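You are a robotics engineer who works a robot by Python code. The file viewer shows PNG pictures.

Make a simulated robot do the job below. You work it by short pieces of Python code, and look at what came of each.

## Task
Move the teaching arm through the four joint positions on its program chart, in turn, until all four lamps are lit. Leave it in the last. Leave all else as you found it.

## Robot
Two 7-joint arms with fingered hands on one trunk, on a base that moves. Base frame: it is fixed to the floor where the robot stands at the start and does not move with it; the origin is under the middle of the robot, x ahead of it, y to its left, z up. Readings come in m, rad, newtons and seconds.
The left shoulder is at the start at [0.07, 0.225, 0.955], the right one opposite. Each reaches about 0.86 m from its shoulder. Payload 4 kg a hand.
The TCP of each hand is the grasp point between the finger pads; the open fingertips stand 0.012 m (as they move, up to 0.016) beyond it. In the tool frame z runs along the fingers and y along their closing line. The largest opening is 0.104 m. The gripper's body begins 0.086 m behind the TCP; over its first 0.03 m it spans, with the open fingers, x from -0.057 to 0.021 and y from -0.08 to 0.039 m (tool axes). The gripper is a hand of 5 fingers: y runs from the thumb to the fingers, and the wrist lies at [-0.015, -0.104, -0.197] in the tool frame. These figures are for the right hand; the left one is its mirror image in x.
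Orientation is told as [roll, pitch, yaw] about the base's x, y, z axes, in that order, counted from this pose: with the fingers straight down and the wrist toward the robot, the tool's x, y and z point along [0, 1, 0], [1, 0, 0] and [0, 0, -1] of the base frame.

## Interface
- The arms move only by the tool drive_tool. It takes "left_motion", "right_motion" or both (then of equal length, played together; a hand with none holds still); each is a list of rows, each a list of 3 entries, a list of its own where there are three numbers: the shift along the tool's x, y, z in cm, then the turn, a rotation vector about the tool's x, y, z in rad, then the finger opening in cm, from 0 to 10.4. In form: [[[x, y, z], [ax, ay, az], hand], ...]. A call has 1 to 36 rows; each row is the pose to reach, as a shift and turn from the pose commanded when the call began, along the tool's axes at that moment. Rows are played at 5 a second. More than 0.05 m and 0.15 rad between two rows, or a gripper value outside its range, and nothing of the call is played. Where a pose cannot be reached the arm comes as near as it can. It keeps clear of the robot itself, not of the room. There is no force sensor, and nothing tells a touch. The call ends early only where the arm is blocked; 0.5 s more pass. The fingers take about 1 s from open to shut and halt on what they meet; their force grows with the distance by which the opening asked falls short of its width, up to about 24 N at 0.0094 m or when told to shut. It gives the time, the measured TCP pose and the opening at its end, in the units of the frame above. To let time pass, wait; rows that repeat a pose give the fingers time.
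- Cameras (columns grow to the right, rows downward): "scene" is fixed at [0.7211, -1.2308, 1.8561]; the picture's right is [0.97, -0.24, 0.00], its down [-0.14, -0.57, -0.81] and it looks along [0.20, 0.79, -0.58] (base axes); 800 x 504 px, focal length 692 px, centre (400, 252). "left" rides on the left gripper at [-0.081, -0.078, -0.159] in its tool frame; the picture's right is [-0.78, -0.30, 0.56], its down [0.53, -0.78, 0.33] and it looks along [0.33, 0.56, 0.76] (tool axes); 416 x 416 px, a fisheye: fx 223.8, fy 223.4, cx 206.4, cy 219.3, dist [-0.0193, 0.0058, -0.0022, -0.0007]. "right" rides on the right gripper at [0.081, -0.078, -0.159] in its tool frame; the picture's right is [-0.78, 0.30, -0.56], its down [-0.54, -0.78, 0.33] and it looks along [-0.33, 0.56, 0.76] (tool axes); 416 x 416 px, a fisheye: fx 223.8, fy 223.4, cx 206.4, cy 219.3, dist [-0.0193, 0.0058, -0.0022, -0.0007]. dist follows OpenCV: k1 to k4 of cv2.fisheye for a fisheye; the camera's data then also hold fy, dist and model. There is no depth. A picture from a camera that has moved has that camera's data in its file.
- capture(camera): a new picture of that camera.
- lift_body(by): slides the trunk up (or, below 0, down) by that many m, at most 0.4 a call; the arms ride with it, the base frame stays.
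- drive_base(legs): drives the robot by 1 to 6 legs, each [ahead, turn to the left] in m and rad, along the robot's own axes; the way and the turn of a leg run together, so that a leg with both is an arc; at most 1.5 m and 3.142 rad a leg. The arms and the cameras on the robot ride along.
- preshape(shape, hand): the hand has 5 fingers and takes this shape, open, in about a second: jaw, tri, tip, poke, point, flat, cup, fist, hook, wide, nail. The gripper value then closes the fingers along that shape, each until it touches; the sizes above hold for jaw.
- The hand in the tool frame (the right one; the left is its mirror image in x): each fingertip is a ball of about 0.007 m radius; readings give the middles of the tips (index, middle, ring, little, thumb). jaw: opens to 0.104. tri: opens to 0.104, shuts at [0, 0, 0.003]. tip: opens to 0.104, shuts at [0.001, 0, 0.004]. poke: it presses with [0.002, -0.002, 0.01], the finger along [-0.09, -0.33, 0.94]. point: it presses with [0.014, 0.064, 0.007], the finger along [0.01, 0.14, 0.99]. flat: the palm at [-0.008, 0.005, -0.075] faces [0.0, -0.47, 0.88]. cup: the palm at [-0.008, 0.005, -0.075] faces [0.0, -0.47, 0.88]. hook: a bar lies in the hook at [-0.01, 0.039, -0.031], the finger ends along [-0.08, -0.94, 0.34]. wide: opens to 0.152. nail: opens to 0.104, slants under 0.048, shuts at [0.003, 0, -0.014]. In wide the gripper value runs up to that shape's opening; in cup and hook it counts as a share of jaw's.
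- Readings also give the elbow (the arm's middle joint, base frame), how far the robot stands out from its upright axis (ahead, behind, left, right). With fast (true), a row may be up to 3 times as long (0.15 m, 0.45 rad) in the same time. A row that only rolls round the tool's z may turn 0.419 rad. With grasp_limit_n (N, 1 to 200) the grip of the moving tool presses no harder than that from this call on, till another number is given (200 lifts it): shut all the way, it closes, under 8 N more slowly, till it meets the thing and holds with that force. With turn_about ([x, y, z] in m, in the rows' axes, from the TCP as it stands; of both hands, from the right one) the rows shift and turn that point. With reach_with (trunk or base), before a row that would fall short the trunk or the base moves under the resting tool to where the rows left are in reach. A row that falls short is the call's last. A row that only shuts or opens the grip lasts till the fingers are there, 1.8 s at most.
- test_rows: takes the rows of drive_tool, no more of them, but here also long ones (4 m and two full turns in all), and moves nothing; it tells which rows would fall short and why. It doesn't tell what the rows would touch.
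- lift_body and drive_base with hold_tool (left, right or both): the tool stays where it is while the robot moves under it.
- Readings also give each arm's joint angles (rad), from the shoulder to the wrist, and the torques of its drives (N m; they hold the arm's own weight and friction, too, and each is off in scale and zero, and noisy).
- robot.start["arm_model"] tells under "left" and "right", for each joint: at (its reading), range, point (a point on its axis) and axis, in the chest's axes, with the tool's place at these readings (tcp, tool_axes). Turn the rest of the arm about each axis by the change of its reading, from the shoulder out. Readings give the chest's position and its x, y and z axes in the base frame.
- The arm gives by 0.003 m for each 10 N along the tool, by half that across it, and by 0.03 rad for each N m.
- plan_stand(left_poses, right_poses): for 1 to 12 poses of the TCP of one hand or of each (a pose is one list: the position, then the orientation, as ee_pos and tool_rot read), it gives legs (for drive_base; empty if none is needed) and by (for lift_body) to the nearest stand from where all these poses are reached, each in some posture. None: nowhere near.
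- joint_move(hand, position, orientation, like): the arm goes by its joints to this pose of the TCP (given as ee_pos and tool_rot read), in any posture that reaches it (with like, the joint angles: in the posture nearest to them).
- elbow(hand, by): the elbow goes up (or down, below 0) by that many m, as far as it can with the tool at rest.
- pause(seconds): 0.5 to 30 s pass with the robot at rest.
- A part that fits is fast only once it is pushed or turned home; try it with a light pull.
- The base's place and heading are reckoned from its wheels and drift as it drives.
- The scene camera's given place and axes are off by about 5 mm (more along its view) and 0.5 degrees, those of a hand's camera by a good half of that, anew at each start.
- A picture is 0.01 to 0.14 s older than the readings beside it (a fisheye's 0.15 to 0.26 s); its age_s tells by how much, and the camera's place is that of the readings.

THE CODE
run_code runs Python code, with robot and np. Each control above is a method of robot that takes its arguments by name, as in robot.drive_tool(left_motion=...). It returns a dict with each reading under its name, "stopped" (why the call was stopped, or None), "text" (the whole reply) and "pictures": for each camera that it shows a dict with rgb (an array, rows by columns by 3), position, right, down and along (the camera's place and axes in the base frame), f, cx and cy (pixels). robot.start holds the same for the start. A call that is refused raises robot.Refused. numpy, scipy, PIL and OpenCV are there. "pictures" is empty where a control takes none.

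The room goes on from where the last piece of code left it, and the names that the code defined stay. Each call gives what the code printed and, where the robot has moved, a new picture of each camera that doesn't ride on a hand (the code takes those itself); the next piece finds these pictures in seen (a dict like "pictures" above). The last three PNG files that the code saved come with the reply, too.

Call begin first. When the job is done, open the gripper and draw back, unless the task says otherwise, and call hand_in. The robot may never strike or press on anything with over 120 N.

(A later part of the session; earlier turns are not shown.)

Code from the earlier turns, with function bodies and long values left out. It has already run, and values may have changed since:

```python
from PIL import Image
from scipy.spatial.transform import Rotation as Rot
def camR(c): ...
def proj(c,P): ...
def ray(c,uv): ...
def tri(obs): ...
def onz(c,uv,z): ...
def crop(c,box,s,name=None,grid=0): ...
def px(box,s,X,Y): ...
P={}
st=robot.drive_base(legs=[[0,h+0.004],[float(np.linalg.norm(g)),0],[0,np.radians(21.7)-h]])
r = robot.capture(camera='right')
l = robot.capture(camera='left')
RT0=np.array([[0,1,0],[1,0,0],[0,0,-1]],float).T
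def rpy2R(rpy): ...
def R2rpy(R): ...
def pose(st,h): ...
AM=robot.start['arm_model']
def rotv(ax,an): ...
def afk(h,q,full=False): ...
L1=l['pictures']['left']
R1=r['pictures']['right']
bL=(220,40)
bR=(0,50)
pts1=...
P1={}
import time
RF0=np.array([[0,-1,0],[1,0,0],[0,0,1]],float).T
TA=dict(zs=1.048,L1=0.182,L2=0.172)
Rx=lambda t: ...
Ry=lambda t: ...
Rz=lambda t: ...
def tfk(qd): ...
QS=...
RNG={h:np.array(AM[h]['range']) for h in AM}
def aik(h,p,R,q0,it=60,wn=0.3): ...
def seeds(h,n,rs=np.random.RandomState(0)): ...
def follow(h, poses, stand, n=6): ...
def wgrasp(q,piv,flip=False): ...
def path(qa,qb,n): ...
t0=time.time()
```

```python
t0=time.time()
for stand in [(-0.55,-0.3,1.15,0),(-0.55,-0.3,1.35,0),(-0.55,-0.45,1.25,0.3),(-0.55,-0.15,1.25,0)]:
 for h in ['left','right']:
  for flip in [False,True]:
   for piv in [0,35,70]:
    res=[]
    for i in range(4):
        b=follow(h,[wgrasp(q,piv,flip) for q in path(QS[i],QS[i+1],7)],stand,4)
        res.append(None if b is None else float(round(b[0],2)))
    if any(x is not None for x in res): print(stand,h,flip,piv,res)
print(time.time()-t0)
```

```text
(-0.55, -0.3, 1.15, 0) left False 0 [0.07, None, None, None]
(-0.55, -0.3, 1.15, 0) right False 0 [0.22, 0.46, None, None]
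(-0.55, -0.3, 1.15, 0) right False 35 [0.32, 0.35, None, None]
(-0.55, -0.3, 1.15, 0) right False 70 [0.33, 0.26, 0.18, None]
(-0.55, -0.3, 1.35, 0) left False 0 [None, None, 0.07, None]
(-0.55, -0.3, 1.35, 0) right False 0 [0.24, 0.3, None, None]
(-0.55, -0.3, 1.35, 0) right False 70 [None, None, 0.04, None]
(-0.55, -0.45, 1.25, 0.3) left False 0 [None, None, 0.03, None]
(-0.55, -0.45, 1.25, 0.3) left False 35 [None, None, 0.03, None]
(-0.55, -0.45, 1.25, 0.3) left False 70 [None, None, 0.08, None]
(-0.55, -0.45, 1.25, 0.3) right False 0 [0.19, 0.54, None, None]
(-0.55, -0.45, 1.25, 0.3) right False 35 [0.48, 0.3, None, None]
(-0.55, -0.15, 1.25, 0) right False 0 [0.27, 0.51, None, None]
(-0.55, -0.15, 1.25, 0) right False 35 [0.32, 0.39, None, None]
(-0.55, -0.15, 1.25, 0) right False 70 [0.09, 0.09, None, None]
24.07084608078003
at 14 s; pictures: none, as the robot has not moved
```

```python
from scipy.spatial.transform import Slerp
ST={'s':st}
CMD={h:pose(st,h) for h in ['left','right']}; GAP={'left':10.4,'right':10.4}
def sync(s=None,hs=('left','right')):
    if s is not None: ST['s']=s
    for h in hs: CMD[h]=pose(ST['s'],h)
def interp(A,B,dp,dr):
    rv=Rot.from_matrix(A[1].T@B[1]).as_rotvec()
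    n=max(1,int(np.ceil(max(np.linalg.norm(B[0]-A[0])/dp,np.linalg.norm(rv)/dr))))
    return [(A[0]+(B[0]-A[0])*s, A[1]@Rot.from_rotvec(rv*s).as_matrix()) for s in np.arange(1,n+1)/n]
def mkrows(A,ps,gap):
    return [[list(map(float,100*A[1].T@(p-A[0]))),list(map(float,Rot.from_matrix(A[1].T@R).as_rotvec())),float(gap)] for p,R in ps]
def dens(h,ways,dp,dr):
    ps=[]; A=CMD[h]
    for B in ways: ps+=interp(A,B,dp,dr); A=B
    return ps
def move(h,ways,gap=None,dp=0.035,dr=0.11,quiet=False,**kw):
    if gap is None: gap=GAP[h]
    ps=dens(h,ways,dp,dr)
    while ps:
        ch=ps[:24]; ps=ps[24:]
        s=robot.drive_tool(**{h+'_motion':mkrows(CMD[h],ch,gap)},**kw); ST['s']=s; GAP[h]=gap
        CMD[h]=ch[-1]
        if s['stopped']:
            print('STOPPED',s['stopped']); print(s['text']); sync(s,[h]); return False
    p,R=pose(s,h)
    if not quiet: print(h,'err mm',np.round(1000*(p-CMD[h][0]),1),'deg',np.round(np.degrees(Rot.from_matrix(R@CMD[h][1].T).as_rotvec()),1),'gap',s[h+'_finger_gap'],'q',s[h+'_joint angles'])
    return True
def test(h,ways,dp=0.15,dr=0.4):
    ps=dens(h,ways,dp,dr)
    t=robot.test_rows(**{h+'_motion':mkrows(CMD[h],ps,GAP[h])}); print(len(ps),t['text']); return t
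def cap(h): return robot.capture(camera=h)['pictures'][h]
CAMT={'left':(np.array([-0.081,-0.078,-0.159]),), 'right':(np.array([0.081,-0.078,-0.159]),)}
for h,c in [('left',L1),('right',R1)]:
    p,R=pose(st,h); CAMT[h]=(R.T@(c['position']-p), R.T@camR(c).T); print(CAMT[h])
# bench frame
BF=dict(C=np.array([1.165,-0.064,0]),yaw=np.radians(21.4))
def b2w(p,R=None):
    Rb=Rz(BF['yaw']); pw=BF['C']+Rb@np.asarray(p,float)
    return pw if R is None else (pw,Rb@R)
def w2b(p,R=None):
    Rb=Rz(BF['yaw']); pb=Rb.T@(np.asarray(p,float)-BF['C'])
    return pb if R is None else (pb,Rb.T@R)
def tool(yaw=0,pitch=0,roll=0): return rpy2R(np.radians([roll,pitch,yaw]))
print(w2b(*CMD['left'])[0],w2b(*CMD['right'])[0],w2b(st['chest position']))
tg=b2w([-0.33,0.2,1.30],tool(yaw=-60,pitch=10,roll=-20))
print(w2b(tg[0]), Rz(-BF['yaw'])@tg[1]@CAMT['left'][1][:,2])
test('left',[tg])
```

```text
(array([-0.08077714, -0.07740006, -0.15956144]), array([[-0.77460814,  0.53491772,  0.33753202],
       [-0.2948261 , -0.77752922,  0.55539123],
       [ 0.55954544,  0.33070852,  0.75987145]]))
(array([ 0.08180916, -0.0796295 , -0.15852045]), array([[-0.77609615, -0.53450681, -0.33480784],
       [ 0.2951807 , -0.77677814,  0.55630916],
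       [-0.55739546,  0.33287694,  0.76054407]]))
[-0.32024035  0.14590776  1.3964    ] [-0.26712893 -0.33932536  1.3965    ] [-0.83657541 -0.16470876  1.2753    ]
[-0.33  0.2   1.3 ] [ 0.2510675  -0.32029165 -0.91332922]
3 every row is in reach
left fingertips at the last pose, as now bent (base frame): [[0.824, -0.038, 1.289], [0.834, -0.025, 1.282], [0.845, -0.012, 1.28], [0.857, 0.004, 1.293], [0.737, 0.039, 1.308]]
at 14 s; pictures: scene
```

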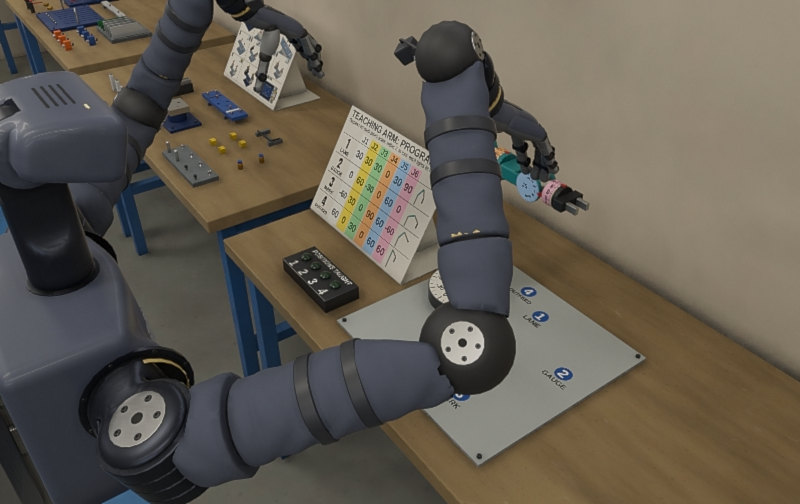

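```python
def lookat(h,cam_b,tgt_b,Rref=None,spin=0):
    cw=b2w(cam_b); d=b2w(tgt_b)-cw; d/=np.linalg.norm(d)
    Rr=CMD[h][1] if Rref is None else Rref
    a0=Rr@CAMT[h][1][:,2]; ax=np.cross(a0,d); an=np.arctan2(np.linalg.norm(ax),a0@d)
    R=rotv(d,np.radians(spin))@(rotv(ax,an) if an>1e-6 else np.eye(3))@Rr
    return cw-R@CAMT[h][0],R
tg=lookat('left',[-0.40,0.32,1.42],[-0.58,-0.15,0.8],Rref=b2w([0,0,0],tool(yaw=-80))[1])
print(w2b(tg[0]),np.degrees(R2rpy(w2b(*tg)[1])))
t=test('left',[tg])
if 'every row' in t['text']:
    move('left',[tg]); c=cap('left'); crop(c,(0,0,416,416),2.5,'a.png')
```

```text
[-0.43117595  0.23256689  1.24865508] [ -30.95732289   -4.76047842 -101.69380164]
5 left hand would fall short: row 5 (row 5: joint 3, 5, 6 at its end (1 is at the shoulder); short by 0.01 m and 0.087 rad; another posture of the arm reaches the last pose; with reach_with the robot looks for a place from which the rows are in reach)
left fingertips at the last pose, as now bent (base frame): [[0.681, -0.062, 1.254], [0.695, -0.061, 1.244], [0.712, -0.06, 1.239], [0.733, -0.052, 1.247], [0.666, 0.054, 1.242]]
at 14 s; pictures: scene
```

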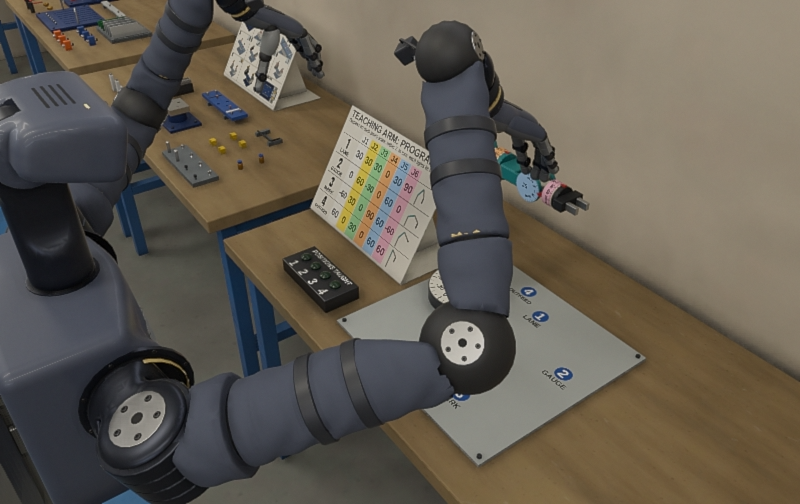

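```python
for yaw,cam in [(-60,[-0.40,0.32,1.42]),(-40,[-0.42,0.3,1.40]),(-60,[-0.38,0.25,1.35])]:
    tg=lookat('left',cam,[-0.55,-0.15,0.8],Rref=b2w([0,0,0],tool(yaw=yaw))[1])
    print(w2b(tg[0]),np.degrees(R2rpy(w2b(*tg)[1])))
    t=test('left',[tg])
    if 'every row' in t['text']:
        move('left',[tg]); c=cap('left'); crop(c,(0,0,416,416),2.5,'a.png'); break
```

```text
[-0.43482093  0.23489607  1.248185  ] [-39.94263034  -1.70452196 -86.11236993]
5 every row is in reach
left fingertips at the last pose, as now bent (base frame): [[0.692, -0.058, 1.251], [0.704, -0.054, 1.24], [0.719, -0.048, 1.232], [0.739, -0.035, 1.237], [0.647, 0.05, 1.245]]
left err mm [-0.8 -2.2 -1.4] deg [ 0.  -0.2  0.1] gap 0.1035 q [2.351, 0.965, -2.545, 1.176, 2.855, -2.011, -1.143]
at 17 s; pictures: scene, a.png
```

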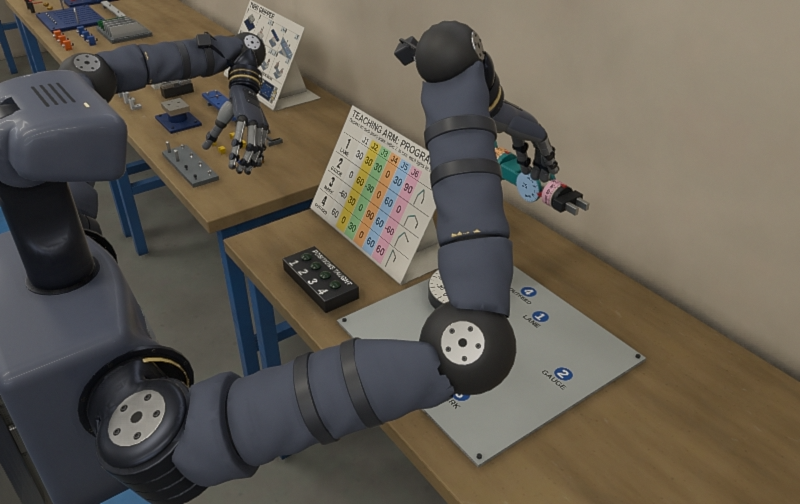

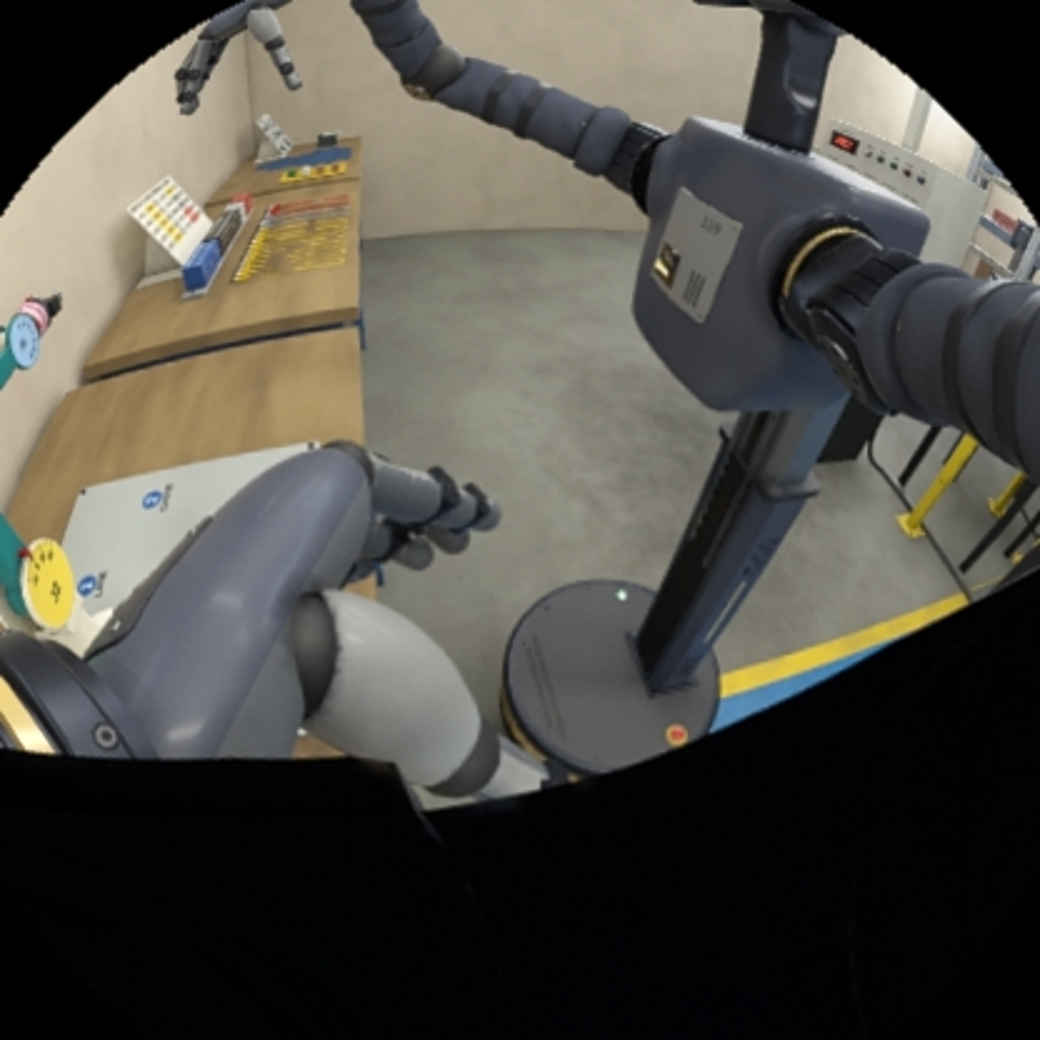

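```python
move('left',[b2w([-0.32,0.146,1.396],tool())])
move('left',[b2w([-0.42,0.12,1.40],tool(pitch=-35,yaw=-15))])
move('right',[b2w([-0.38,-0.50,1.40],tool(pitch=-35,yaw=15))])
print(ST['s']['text'])
```

```text
left err mm [-0.7 -0.1 -0.7] deg [0.3 0.1 0.2] gap 0.1035 q [2.628, 0.93, -2.016, 1.587, 1.81, -1.461, 0.586]
left err mm [-1.   0.5  1.2] deg [ 0.  -0.3  0. ] gap 0.1035 q [2.632, 1.504, -1.674, 2.283, 1.555, -1.183, 0.66]
right err mm [-4.1  0.8 -3.5] deg [ 0.1 -0.  -0.1] gap 0.1036 q [1.721, 1.548, -0.857, 2.14, -1.583, 1.127, -2.683]
clock: 25.4
left_ee_pos: [0.7287, -0.106, 1.4018]
left_tool_rot: [0.0, -0.611, 0.11]
left_finger_gap: 0.1035
left_shape: jaw
left_fingertips: [[-0.0065, 0.0576, 0.003], [0.0111, 0.0589, 0.0035], [0.0282, 0.0596, -0.0004], [0.0429, 0.0571, -0.0195], [-0.0001, -0.0588, 0.0022]]
left_joint angles: [2.63, 1.506, -1.676, 2.283, 1.557, -1.183, 0.66]
left_joint torques: [4.84, -8.68, 3.73, -3.37, -0.63, 0.78, 0.02]
left_elbow: [0.329, 0.0271, 1.3112]
right_ee_pos: [0.9895, -0.6674, 1.3965]
right_tool_rot: [0.002, -0.613, 0.633]
right_finger_gap: 0.1036
right_shape: jaw
right_fingertips: [[0.007, 0.0573, 0.0028], [-0.0112, 0.0591, 0.0041], [-0.0279, 0.059, 0.0007], [-0.0437, 0.056, -0.0194], [0.0, -0.0589, 0.0023]]
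right_joint angles: [1.721, 1.548, -0.857, 2.14, -1.583, 1.127, -2.683]
right_joint torques: [6.46, -2.59, 4.13, 0.58, -0.34, -0.99, 0.18]
right_elbow: [0.7306, -1.0045, 1.293]
right joints allow a turn about the tool's z of: [5.76, -0.175]
trunk travel left (down, up): [-0.77, 0.17]
robot x, y, heading: [0.4445, -0.524, 0.376]
stands out: [0.516, 0.27, 0.621, 0.622]
chest position: [0.4455, -0.5229, 1.2763]
chest axes: [[0.9299, 0.3679, 0.0005], [-0.3679, 0.9299, 0.0004], [-0.0003, -0.0005, 1.0]]
at 25 s; pictures: scene
```

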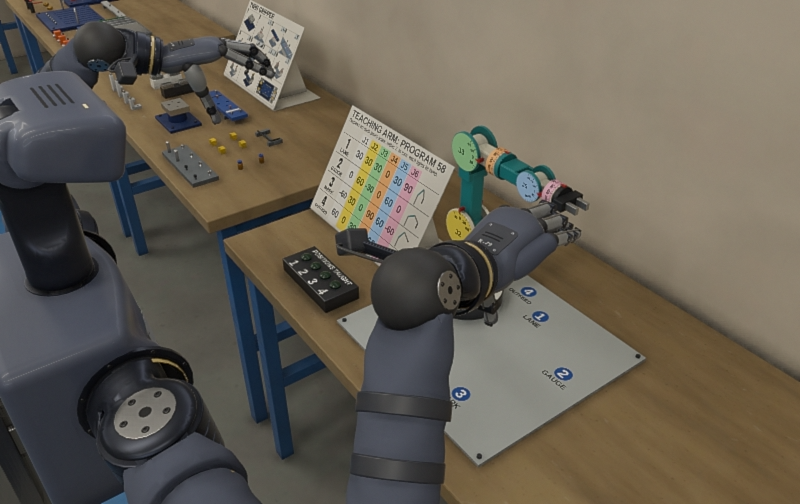

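```python
cur=w2b(ST['s']['chest position']); d=np.array([-0.57,-0.2])-cur[:2]; h_=np.arctan2(d[1],d[0]); h0=ST['s']['robot x, y, heading'][2]-BF['yaw']
s=robot.drive_base(legs=[[0,h_-h0],[float(np.linalg.norm(d)),0],[0,-h_]]); sync(s); print(s['text'])
L2=cap('left'); R2=cap('right')
Image.fromarray(np.hstack([L2['rgb'], R2['rgb']])).resize((1664,832),Image.LANCZOS).save('c.png')
```

```text
clock: 29.1
left_ee_pos: [0.988, -0.0408, 1.4002]
left_tool_rot: [0.0, -0.613, 0.11]
left_finger_gap: 0.1035
left_shape: jaw
left_fingertips: [[-0.0065, 0.0576, 0.003], [0.0111, 0.0589, 0.0035], [0.0282, 0.0596, -0.0004], [0.0429, 0.0571, -0.0195], [-0.0001, -0.0588, 0.0022]]
left_joint angles: [2.628, 1.506, -1.674, 2.285, 1.557, -1.183, 0.661]
left_joint torques: [4.64, -8.12, 3.78, -3.66, -0.59, 0.76, -0.01]
left_elbow: [0.5857, 0.091, 1.3098]
right_ee_pos: [1.248, -0.6031, 1.3965]
right_tool_rot: [0.001, -0.612, 0.632]
right_finger_gap: 0.1036
right_shape: jaw
right_fingertips: [[0.007, 0.0573, 0.0028], [-0.0112, 0.0591, 0.0041], [-0.0279, 0.059, 0.0007], [-0.0437, 0.056, -0.0194], [0.0, -0.0589, 0.0023]]
right_joint angles: [1.719, 1.55, -0.855, 2.136, -1.581, 1.127, -2.686]
right_joint torques: [6.14, -1.9, 4.42, 0.5, -0.42, -0.88, 0.11]
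right_elbow: [0.9936, -0.9386, 1.2923]
trunk travel left (down, up): [-0.771, 0.169]
robot x, y, heading: [0.7025, -0.4568, 0.373]
stands out: [0.517, 0.27, 0.621, 0.622]
chest position: [0.7048, -0.4556, 1.2766]
chest axes: [[0.9302, 0.3671, 0.0001], [-0.3671, 0.9302, -0.0001], [-0.0002, 0.0, 1.0]]
at 29 s; pictures: scene, c.png
```

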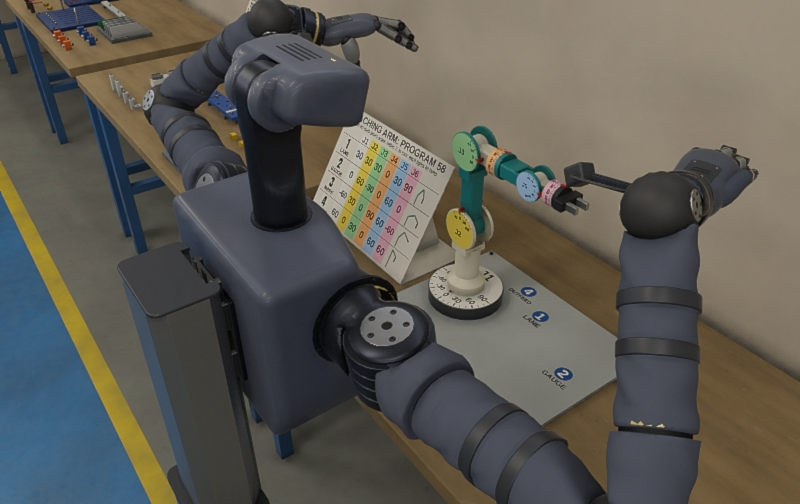

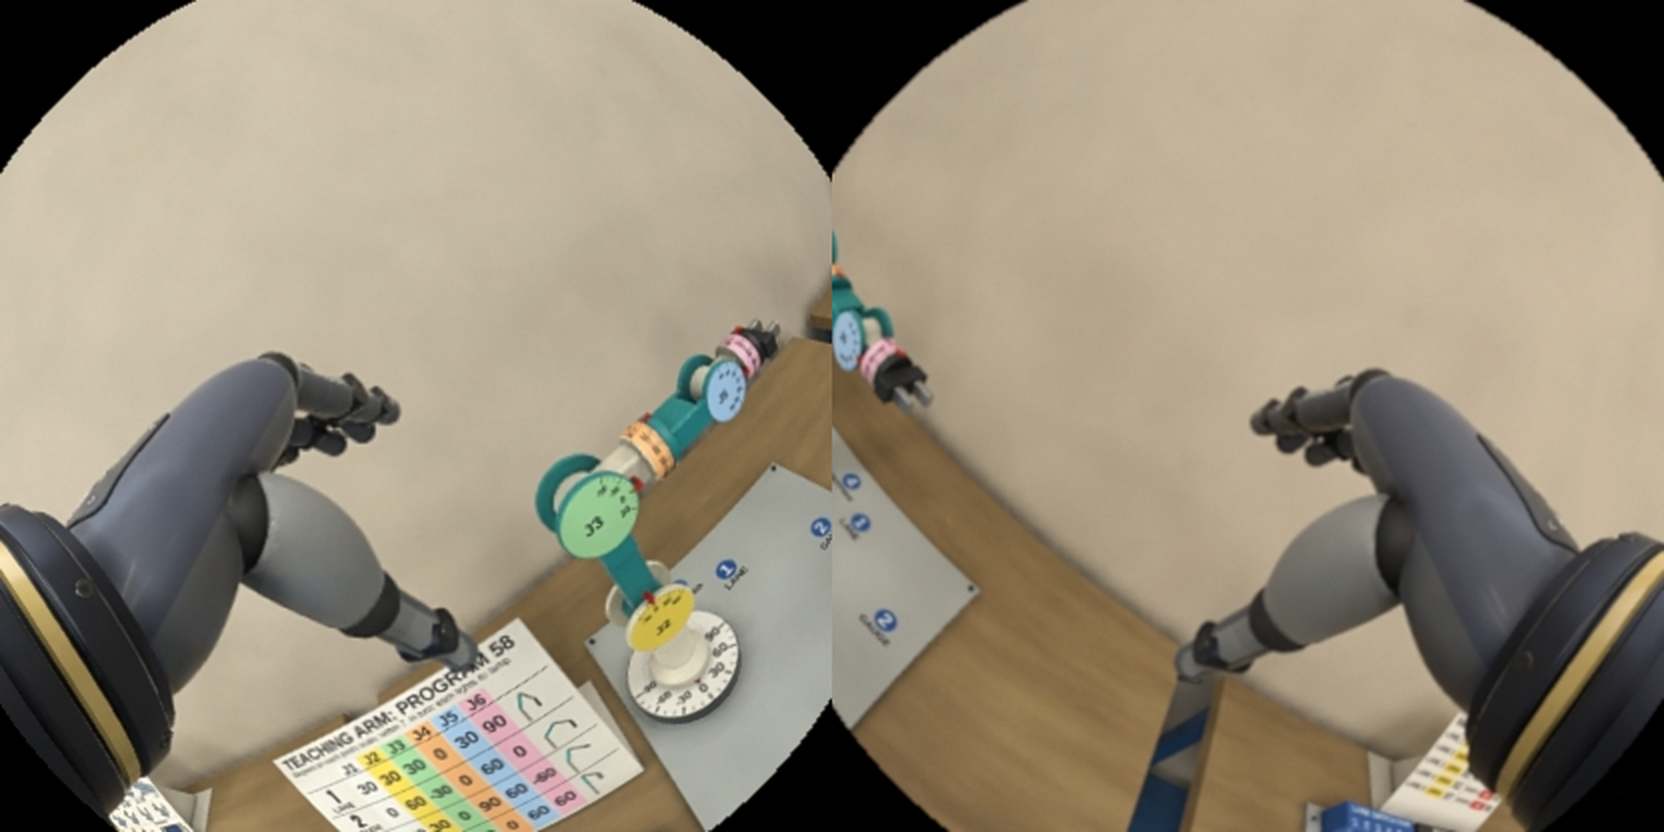

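```python
def handsph(h,g):
    S=[]
    for x,dz in [(0.006,0),(-0.011,0),(-0.028,-0.003),(-0.043,-0.02)]:
        tip=np.array([x,g/2+0.007,0.003+dz]); mid=np.array([x,g*0.3+0.033,-0.028+dz*0.6]); kn=np.array([x,0.04,-0.062+dz*0.3])
        S+=[(*tip,0.007,1),(*(tip+mid)/2,0.008,1),(*mid,0.009,1),(*(mid+kn)/2,0.01,0),(*kn,0.012,0)]
    tip=np.array([0,-g/2-0.007,0.002]); mid=np.array([0.003,-g*0.3-0.027,-0.045]); b=np.array([0.003,-0.045,-0.095])
    S+=[(*tip,0.007,1),(*(tip+mid)/2,0.009,1),(*mid,0.012,0),(*(mid+b)/2,0.016,0),(*b,0.02,0)]
    for x in [-0.04,-0.018,0.004]:
        for u in [0,0.33,0.66,1]: S.append((x,0.03-0.07*u,-0.08-0.04*u,0.018,0))
    S+=[(-0.015,-0.065,-0.145,0.042,0),(-0.015,-0.104,-0.197,0.048,0),(0.085,-0.082,-0.168,0.025,0),(0.05,-0.075,-0.158,0.015,0)]
    S=np.array(S)
    if h=='left': S[:,0]*=-1
    return S
def sd_cyl(Q,c,ax,r,hl):
    d=Q-c; a_=d@ax; rr=np.linalg.norm(d-np.outer(a_,ax),axis=1); u=np.c_[rr-r,np.abs(a_)-hl]
    return np.linalg.norm(np.maximum(u,0),axis=1)+np.minimum(u.max(1),0)
def sd_box(Q,c,R,hs):
    u=np.abs((Q-c)@R)-hs
    return np.linalg.norm(np.maximum(u,0),axis=1)+np.minimum(u.max(1),0)
GE=dict(r3=0.042,w3=0.036,r5=0.030,w5=0.028,x4=0.070,r4=0.032,x6=0.048,r6=0.027,xb=0.076,hb=(0.011,0.03,0.012),xt=0.112)
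def parts(q):
    F=tfk(q); S,R1_=F[1]; R2_=F[2][1]; E,R3_=F[3]; W,R4_=F[4]; R5_=F[5][1]; R6_=F[6][1]; ez=np.array([0,0,1.]); g=GE
    return [('base','c',np.array([0,0,0.868]),ez,0.075,0.013),('col','c',np.array([0,0,0.95]),ez,0.035,0.07),
     ('J2','c',S,R1_[:,1],0.044,0.037),('upper','b',(S+E)/2,R2_,np.array([0.018,0.022,0.09])),('J3','c',E,R3_[:,1],g['r3'],g['w3']),
     ('fore','b',E+R3_[:,0]*0.04,R3_,np.array([0.03,0.018,0.018])),('J4','c',E+R3_[:,0]*g['x4'],R3_[:,0],g['r4'],0.016),
     ('fore2','b',W-R4_[:,0]*0.055,R4_,np.array([0.035,0.026,0.014])),('J5','c',W,R4_[:,1],g['r5'],g['w5']),
     ('J6','c',W+R5_[:,0]*g['x6'],R5_[:,0],g['r6'],0.016),('block','b',W+R6_[:,0]*g['xb'],R6_,np.array(g['hb'])),
     ('tips','b',W+R6_[:,0]*(g['xt']-0.013),R6_,np.array([0.013,0.019,0.006]))]
chn=np.array([0.145,0,0.267]); chl=np.linalg.norm(chn); chn/=chl
ENV=[('table','b',np.array([0,-0.2,0.7]),np.eye(3),np.array([0.37,1.5,0.156])),
     ('wall','b',np.array([0.5,0,1]),np.eye(3),np.array([0.15,3,2])),
     ('chart','b',np.array([-0.025,0.325,0.983]),np.array([chn,[0,1,0],np.cross(chn,[0,1,0])]).T,np.array([chl/2,0.22,0.005])),
     ('lamps','b',np.array([-0.24,0.2,0.87]),np.eye(3),np.array([0.05,0.11,0.025]))]
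def sdist(Q,pt): return sd_cyl(Q,*pt[2:]) if pt[1]=='c' else sd_box(Q,*pt[2:])
def clear(h,p,R,q,g=0.104,skip=(),elbow=None):
    S=handsph(h,g); Q=p+S[:,:3]@R.T; rad=S[:,3]; pad=S[:,4]>0
    if elbow is not None:
        w=p+R@np.array([-0.015 if h=='right' else 0.015,-0.104,-0.197]); E=np.array([w+(elbow-w)*u for u in np.linspace(0.15,1,7)])
        Q=np.vstack([Q,E]); rad=np.r_[rad,np.full(7,0.052)]; pad=np.r_[pad,np.zeros(7,bool)]
    best=(9,None,None)
    for pt in parts(q)+ENV:
        d=sdist(Q,pt)-rad
        if pt[0] in skip: d=np.where(pad,9,d)
        i=d.argmin()
        if d[i]<best[0]: best=(round(float(d[i]),4),pt[0],int(i))
    return best
QN=np.zeros(6)
def pclear(h,ways,q=None,g=None,skip=()):
    return min([clear(h,*w2b(*x),QN if q is None else q,GAP[h]/100 if g is None else g,skip) for x in dens(h,ways,0.01,0.05)],key=lambda t:t[0])
def safe(h,ways,minc=0.03,**kw):
    c=pclear(h,ways); t=robot.test_rows(**{h+'_motion':mkrows(CMD[h],dens(h,ways,0.15,0.4),GAP[h])})
    ok='every row' in t['text']
    if c[0]<minc or not ok: print('NOT DONE',c,t['text'][:400]); return False
    return move(h,ways,**kw)
for k in ['chartTR','chartBR','chartTL','chartBL']: print(k,w2b(P[k]).round(3))
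V=[]
def view(h,cam,tgt,yaw=0,pitch=0,spin=0):
    tg=lookat(h,cam,tgt,Rref=b2w([0,0,0],tool(yaw=yaw,pitch=pitch))[1],spin=spin)
    print(w2b(tg[0]).round(3),np.degrees(R2rpy(w2b(*tg)[1])).round())
    if safe(h,[tg]):
        robot.pause(seconds=0.5); s=robot.capture(camera=h); c=s['pictures'][h]; c['h']=h; V.append(c); return c
cs=[view('left',[-0.32,0.25,1.30],[-0.03,0.33,0.98],yaw=0),
    view('left',[-0.30,-0.08,1.45],[0,-0.1,1.1],yaw=-20),
    view('left',[-0.20,0.05,1.55],[0,-0.2,1.05],yaw=-60)]
for i,c in enumerate(cs):
    if c is not None: crop(c,(0,0,416,416),3,'abc'[i]+'.png',20)
```

```text
chartTR [0.052 0.119 1.115]
chartBR [-0.096  0.116  0.85 ]
chartTL [0.048 0.54  1.117]
chartBL [-0.099  0.541  0.85 ]
[-0.219  0.303  1.142] [-6. -6. -7.]
left err mm [-0.4 -2.   1.3] deg [0.  0.1 0.1] gap 0.1035 q [2.412, 2.107, -1.873, 2.054, 1.587, -1.414, -0.086]
[-0.194 -0.063  1.287] [ -7.  -3. -26.]
left err mm [ 2.8 -2.7 -2.8] deg [0.  0.3 0.2] gap 0.1035 q [2.48, 1.054, -1.775, 2.299, 1.848, -1.161, 0.894]
[-0.135  0.002  1.373] [-13.   3. -68.]
left err mm [-1.5  0.6 -1.6] deg [-0.4 -0.2 -0. ] gap 0.1035 q [2.251, 0.911, -1.63, 1.529, 2.438, -1.573, -0.29]
at 38 s; pictures: scene, a.png, b.png, c.png
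```

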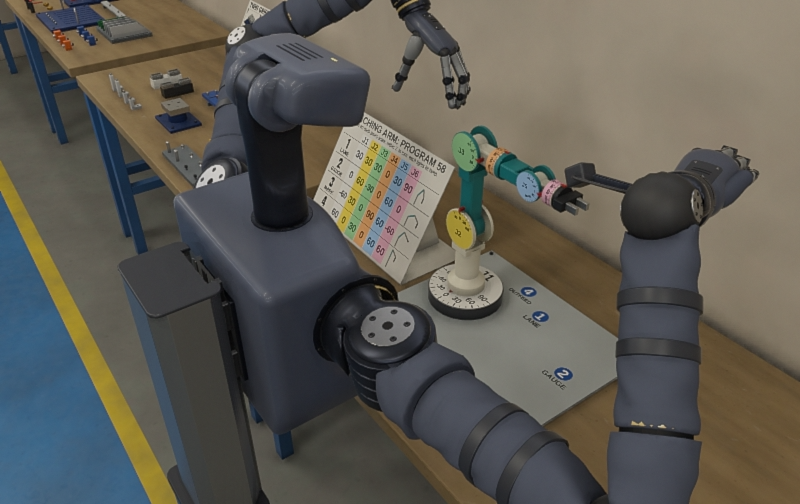

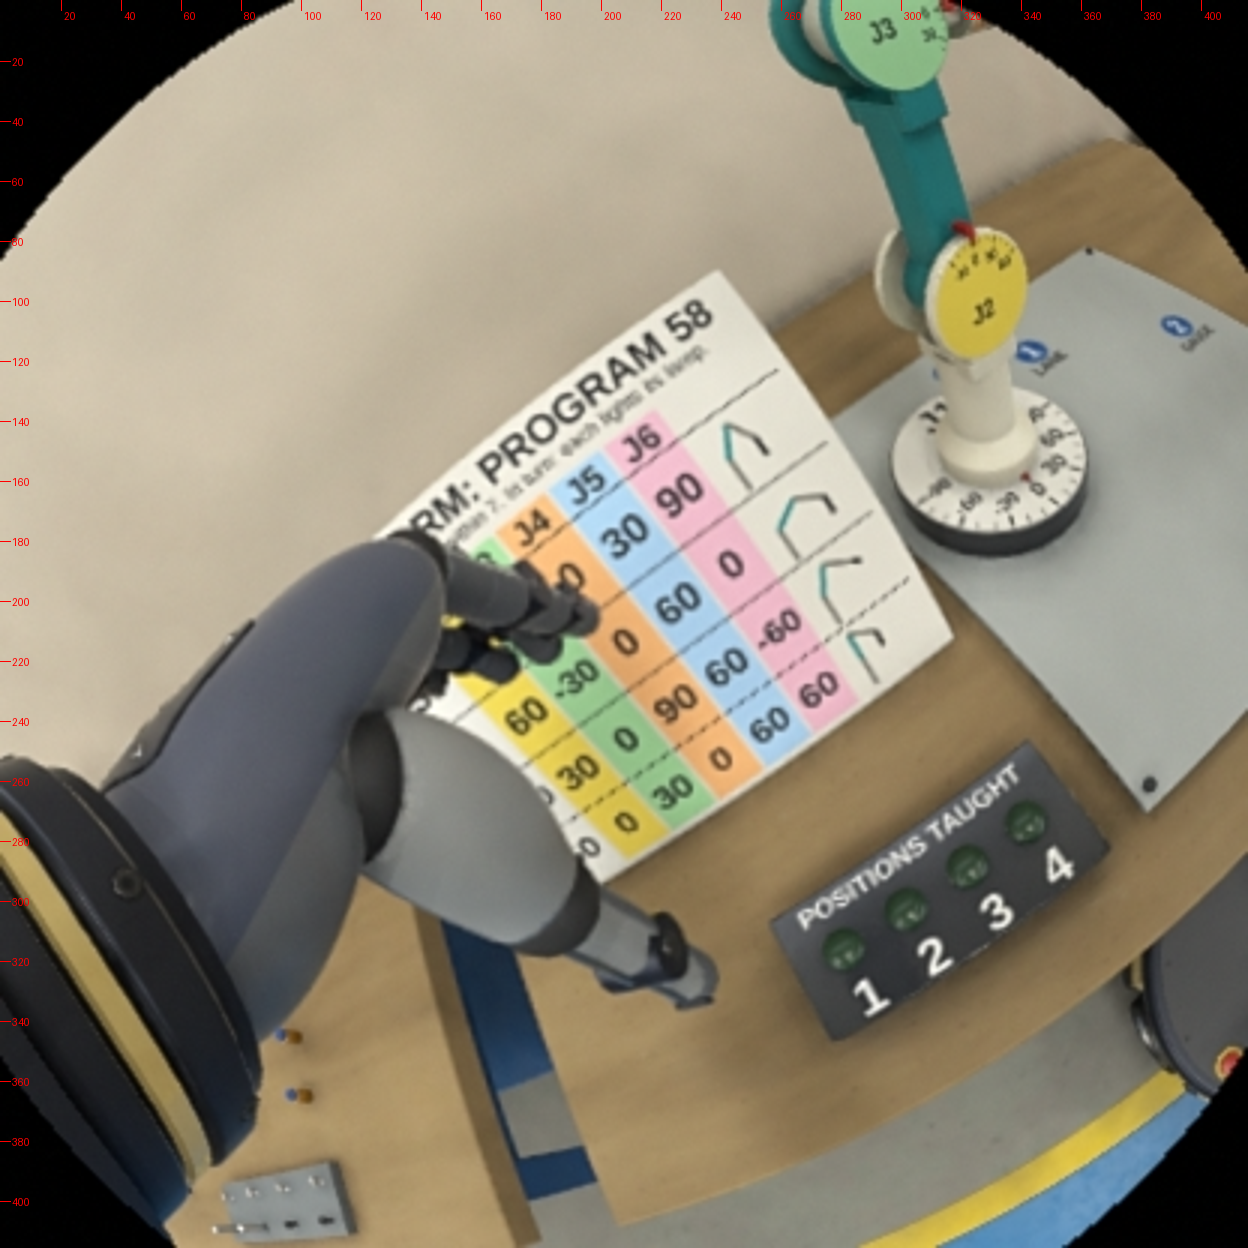

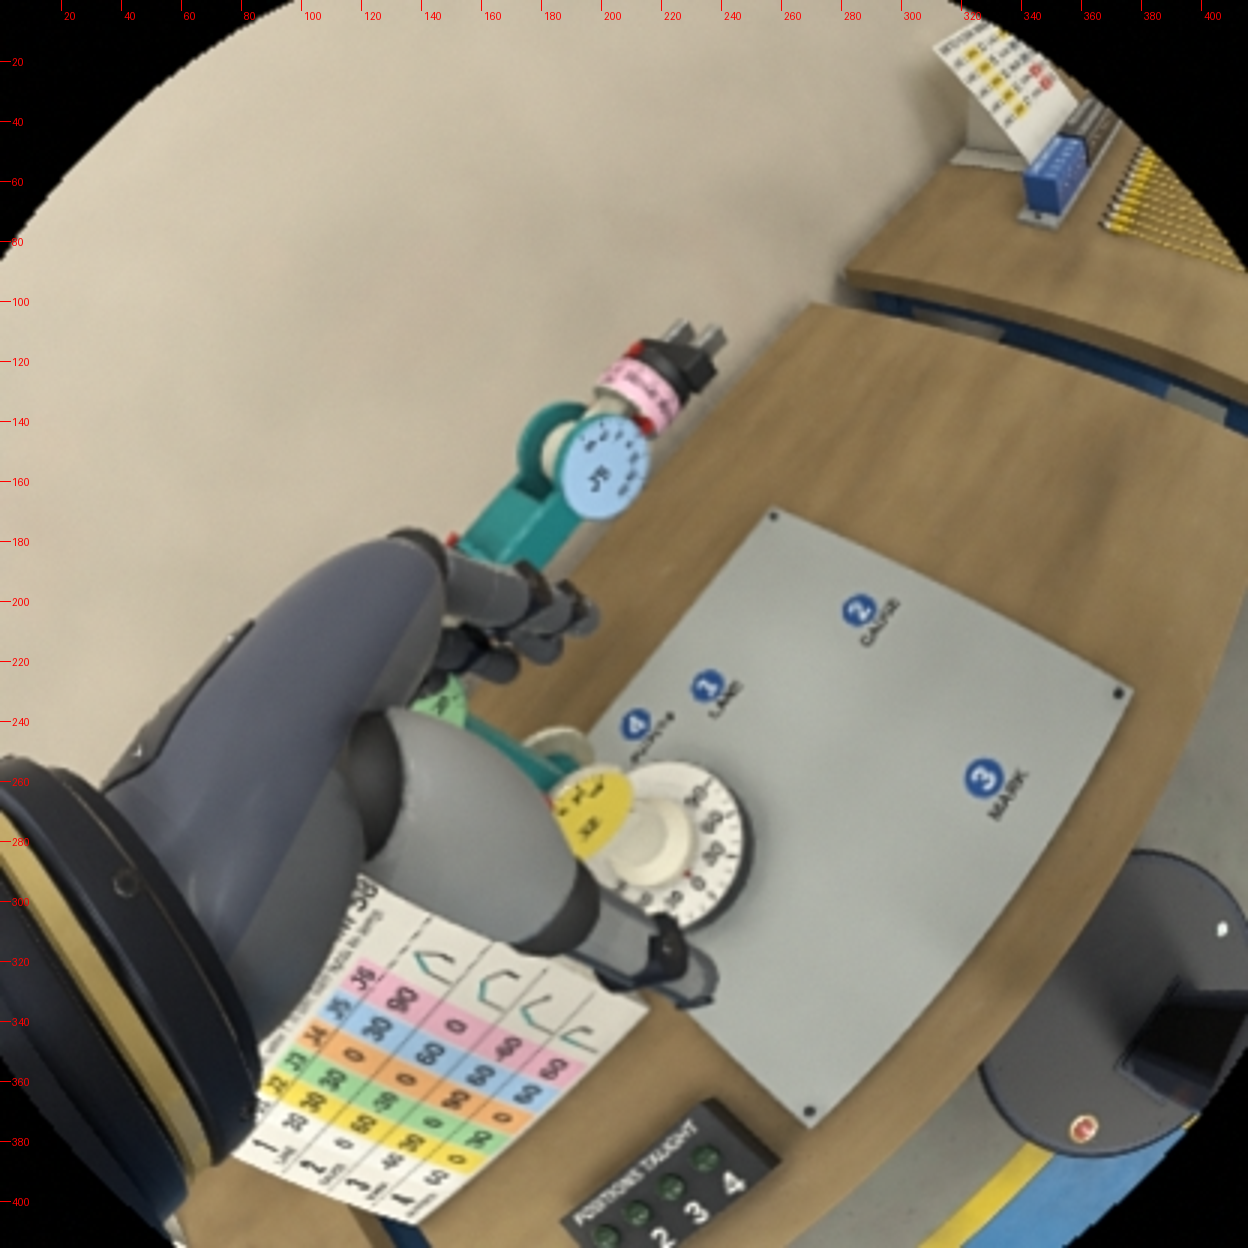

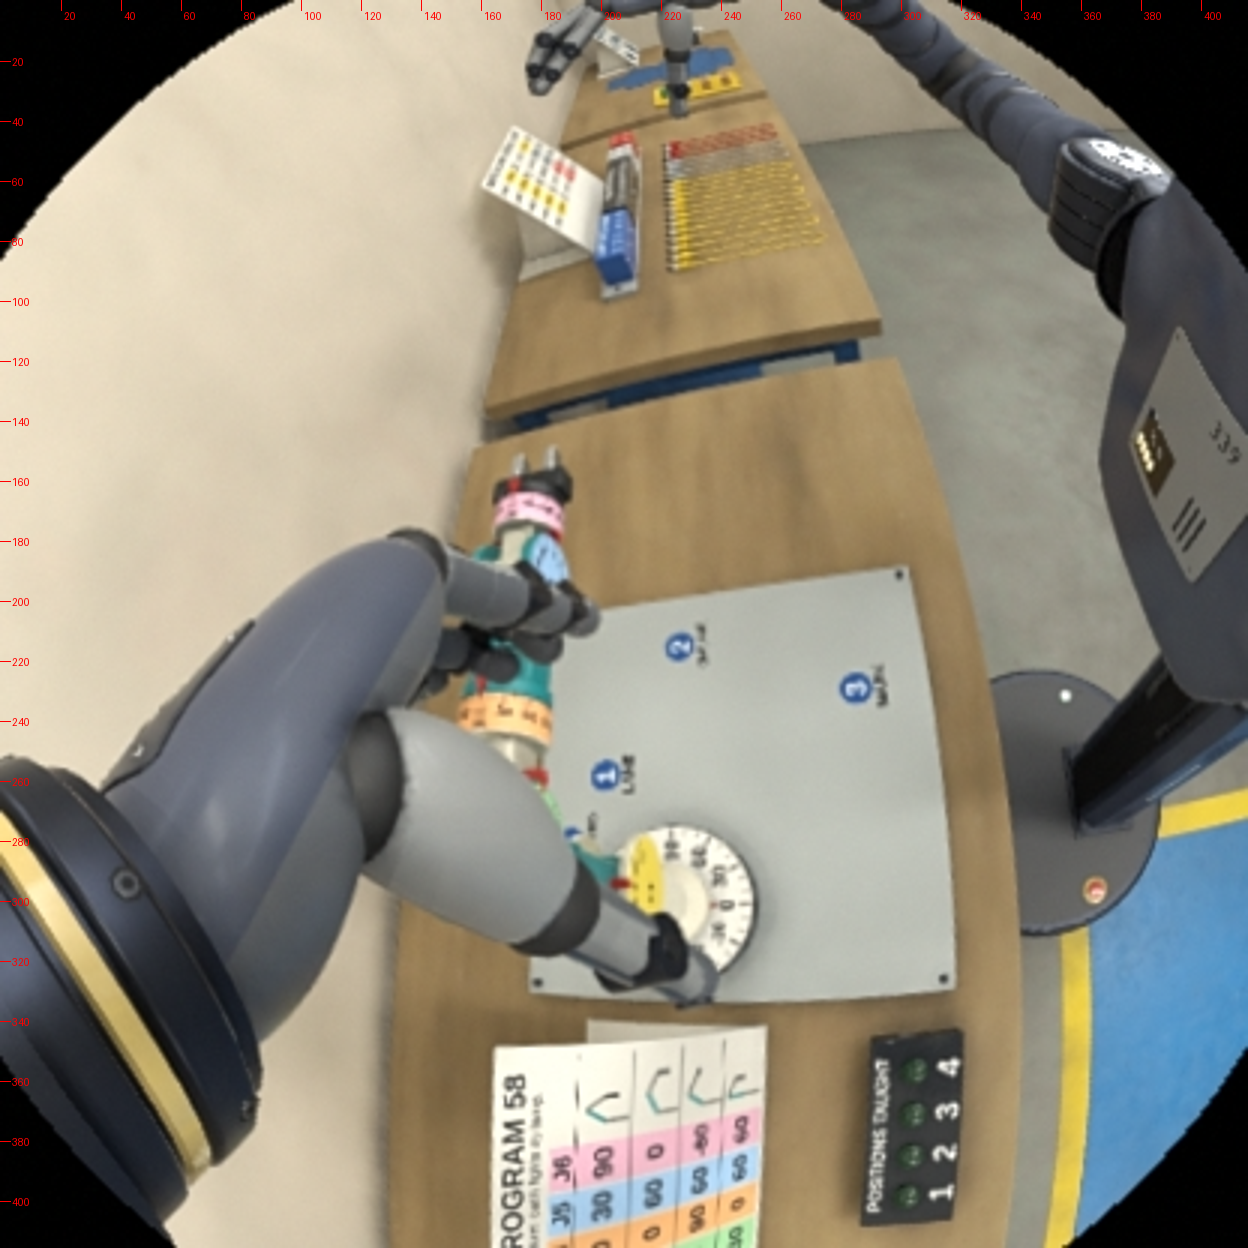

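```python
def lookat(h,cam_b,tgt_b,Rref=None,spin=0,off=None):
    cw=b2w(cam_b); d=b2w(tgt_b)-cw; d/=np.linalg.norm(d)
    Rr=CMD[h][1] if Rref is None else Rref
    if off is None: off=(0.25 if h=='left' else -0.25,-0.3)
    v=np.array([off[0],off[1],1.]); v/=np.linalg.norm(v)
    a0=Rr@CAMT[h][1]@v; ax=np.cross(a0,d); an=np.arctan2(np.linalg.norm(ax),a0@d)
    R=rotv(d,np.radians(spin))@(rotv(ax,an) if an>1e-6 else np.eye(3))@Rr
    return cw-R@CAMT[h][0],R
c1=view('left',[-0.21,-0.12,1.38],[0,-0.18,1.23],yaw=-10)
print(safe('left',[b2w([-0.22,0.12,1.36],tool(yaw=-15,pitch=-10))]))
c2=view('right',[-0.19,-0.36,1.36],[0,-0.22,1.23],yaw=20)
c3=view('right',[-0.04,-0.46,1.40],[0,-0.22,1.23],yaw=70)
for i,c in enumerate([c1,c2,c3]):
    if c is not None: crop(c,(0,0,416,416),3,'abc'[i]+'.png',20)
```

```text
[-0.083 -0.073  1.239] [ -3. -14. -12.]
NOT DONE (-0.0085, 'J4', 10) every row is in reach
left fingertips at the last pose, as now bent (base frame): [[1.172, -0.159, 1.25], [1.17, -0.142, 1.248], [1.168, -0.125, 1.252], [1.158, -0.111, 1.269], [1.058, -0.172, 1.223]]
left err mm [1.7 1.1 0.1] deg [-0.1  0.  -0.1] gap 0.1035 q [2.606, 1.475, -1.578, 2.171, 1.866, -1.614, 0.543]
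True
[-0.05  -0.35   1.225] [  9. -19.  27.]
NOT DONE (0.0274, 'tips', 0) every row is in reach
right fingertips at the last pose, as now bent (base frame): [[1.28, -0.361, 1.242], [1.294, -0.371, 1.238], [1.306, -0.382, 1.239], [1.315, -0.399, 1.254], [1.211, -0.449, 1.204]]
[ 0.055 -0.368  1.256] [  5. -13.  74.]
NOT DONE (0.0541, 'tips', 0) right hand would fall short: row 1, 2, 3 (row 1: joint 7 at its end (1 is at the shoulder); short by 0.008 m and 0.035 rad; another posture of the arm reaches the last pose; with reach_with the robot looks for a place from which the rows are in reach)
right fingertips at the last pose, as now bent (base frame): [[1.34, -0.33, 1.267], [1.356, -0.326, 1.265], [1.374, -0.325, 1.267], [1.391, -0.329,
at 40 s; pictures: scene
```

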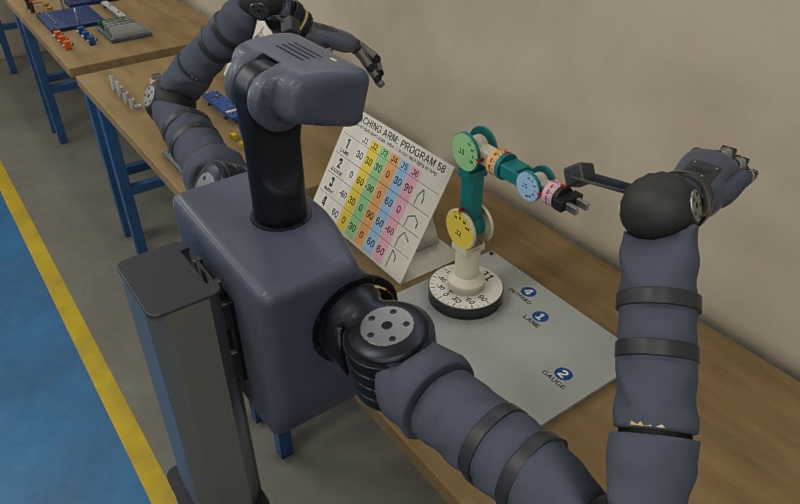

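```python
def jmove(h,tg,like):
    s=robot.joint_move(hand=h,position=list(map(float,tg[0])),orientation=list(map(float,R2rpy(tg[1]))),like=list(map(float,like)))
    ST['s']=s; CMD[h]=tg; p,R=pose(s,h)
    print(s['stopped'],'err',np.round(1000*(p-tg[0]),1),s[h+'_joint angles'],w2b(s[h+'_elbow']).round(3))
    if s['stopped']: sync(s,[h])
safe('right',[b2w([-0.17,-0.58,1.45],tool(pitch=-35,yaw=15))])
q=np.array(ST['s']['right_joint angles']); q[4]+=np.pi; q[5]*=-1; q[6]+=np.pi
jmove('right',CMD['right'],q)
c1=view('left',[-0.25,-0.14,1.44],[0,-0.18,1.23],yaw=-10)
print(safe('left',[b2w([-0.22,0.12,1.36],tool(yaw=-15,pitch=-10))]))
c2=view('right',[-0.22,-0.38,1.39],[0,-0.22,1.23],yaw=20)
c3=view('right',[-0.04,-0.46,1.42],[0,-0.22,1.23],yaw=70)
for i,c in enumerate([c1,c2,c3]):
    if c is not None: crop(c,(0,0,416,416),3,'abc'[i]+'.png',20)
```

```text
right err mm [ 1.1  0.9 -0.1] deg [ 0.   0.1 -0.3] gap 0.1036 q [1.812, 1.578, -0.726, 1.991, -1.403, 1.326, -2.845]
None err [0.7 0.7 0.1] [0.815, 2.302, -0.279, 1.984, 2.513, -0.658, -0.187] [-0.643 -0.674  1.436]
[-0.138 -0.073  1.295] [ 1. -9. -9.]
left err mm [ 2.7  1.2 -0.6] deg [0.2 0.1 0.2] gap 0.1035 q [2.421, 0.84, -1.738, 2.238, 1.543, -1.353, 1.272]
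left err mm [ 1.2 -0.7  0.5] deg [ 0. -0.  0.] gap 0.1035 q [2.548, 1.471, -1.508, 2.169, 1.866, -1.628, 0.548]
True
[-0.083 -0.373  1.251] [  9. -17.  27.]
right err mm [-0.9 -1.4 -0.2] deg [-0.2 -0.  -0. ] gap 0.1036 q [-0.145, 2.393, 0.253, 2.18, 2.279, -0.218, 0.201]
[ 0.053 -0.375  1.271] [  5. -10.  74.]
right err mm [-0.1 -0.6  0.2] deg [ 0.1 -0.1  0.3] gap 0.1036 q [-1.084, 2.529, 1.155, 0.995, 2.698, -1.297, -1.016]
at 58 s; pictures: scene, a.png, b.png, c.png
```

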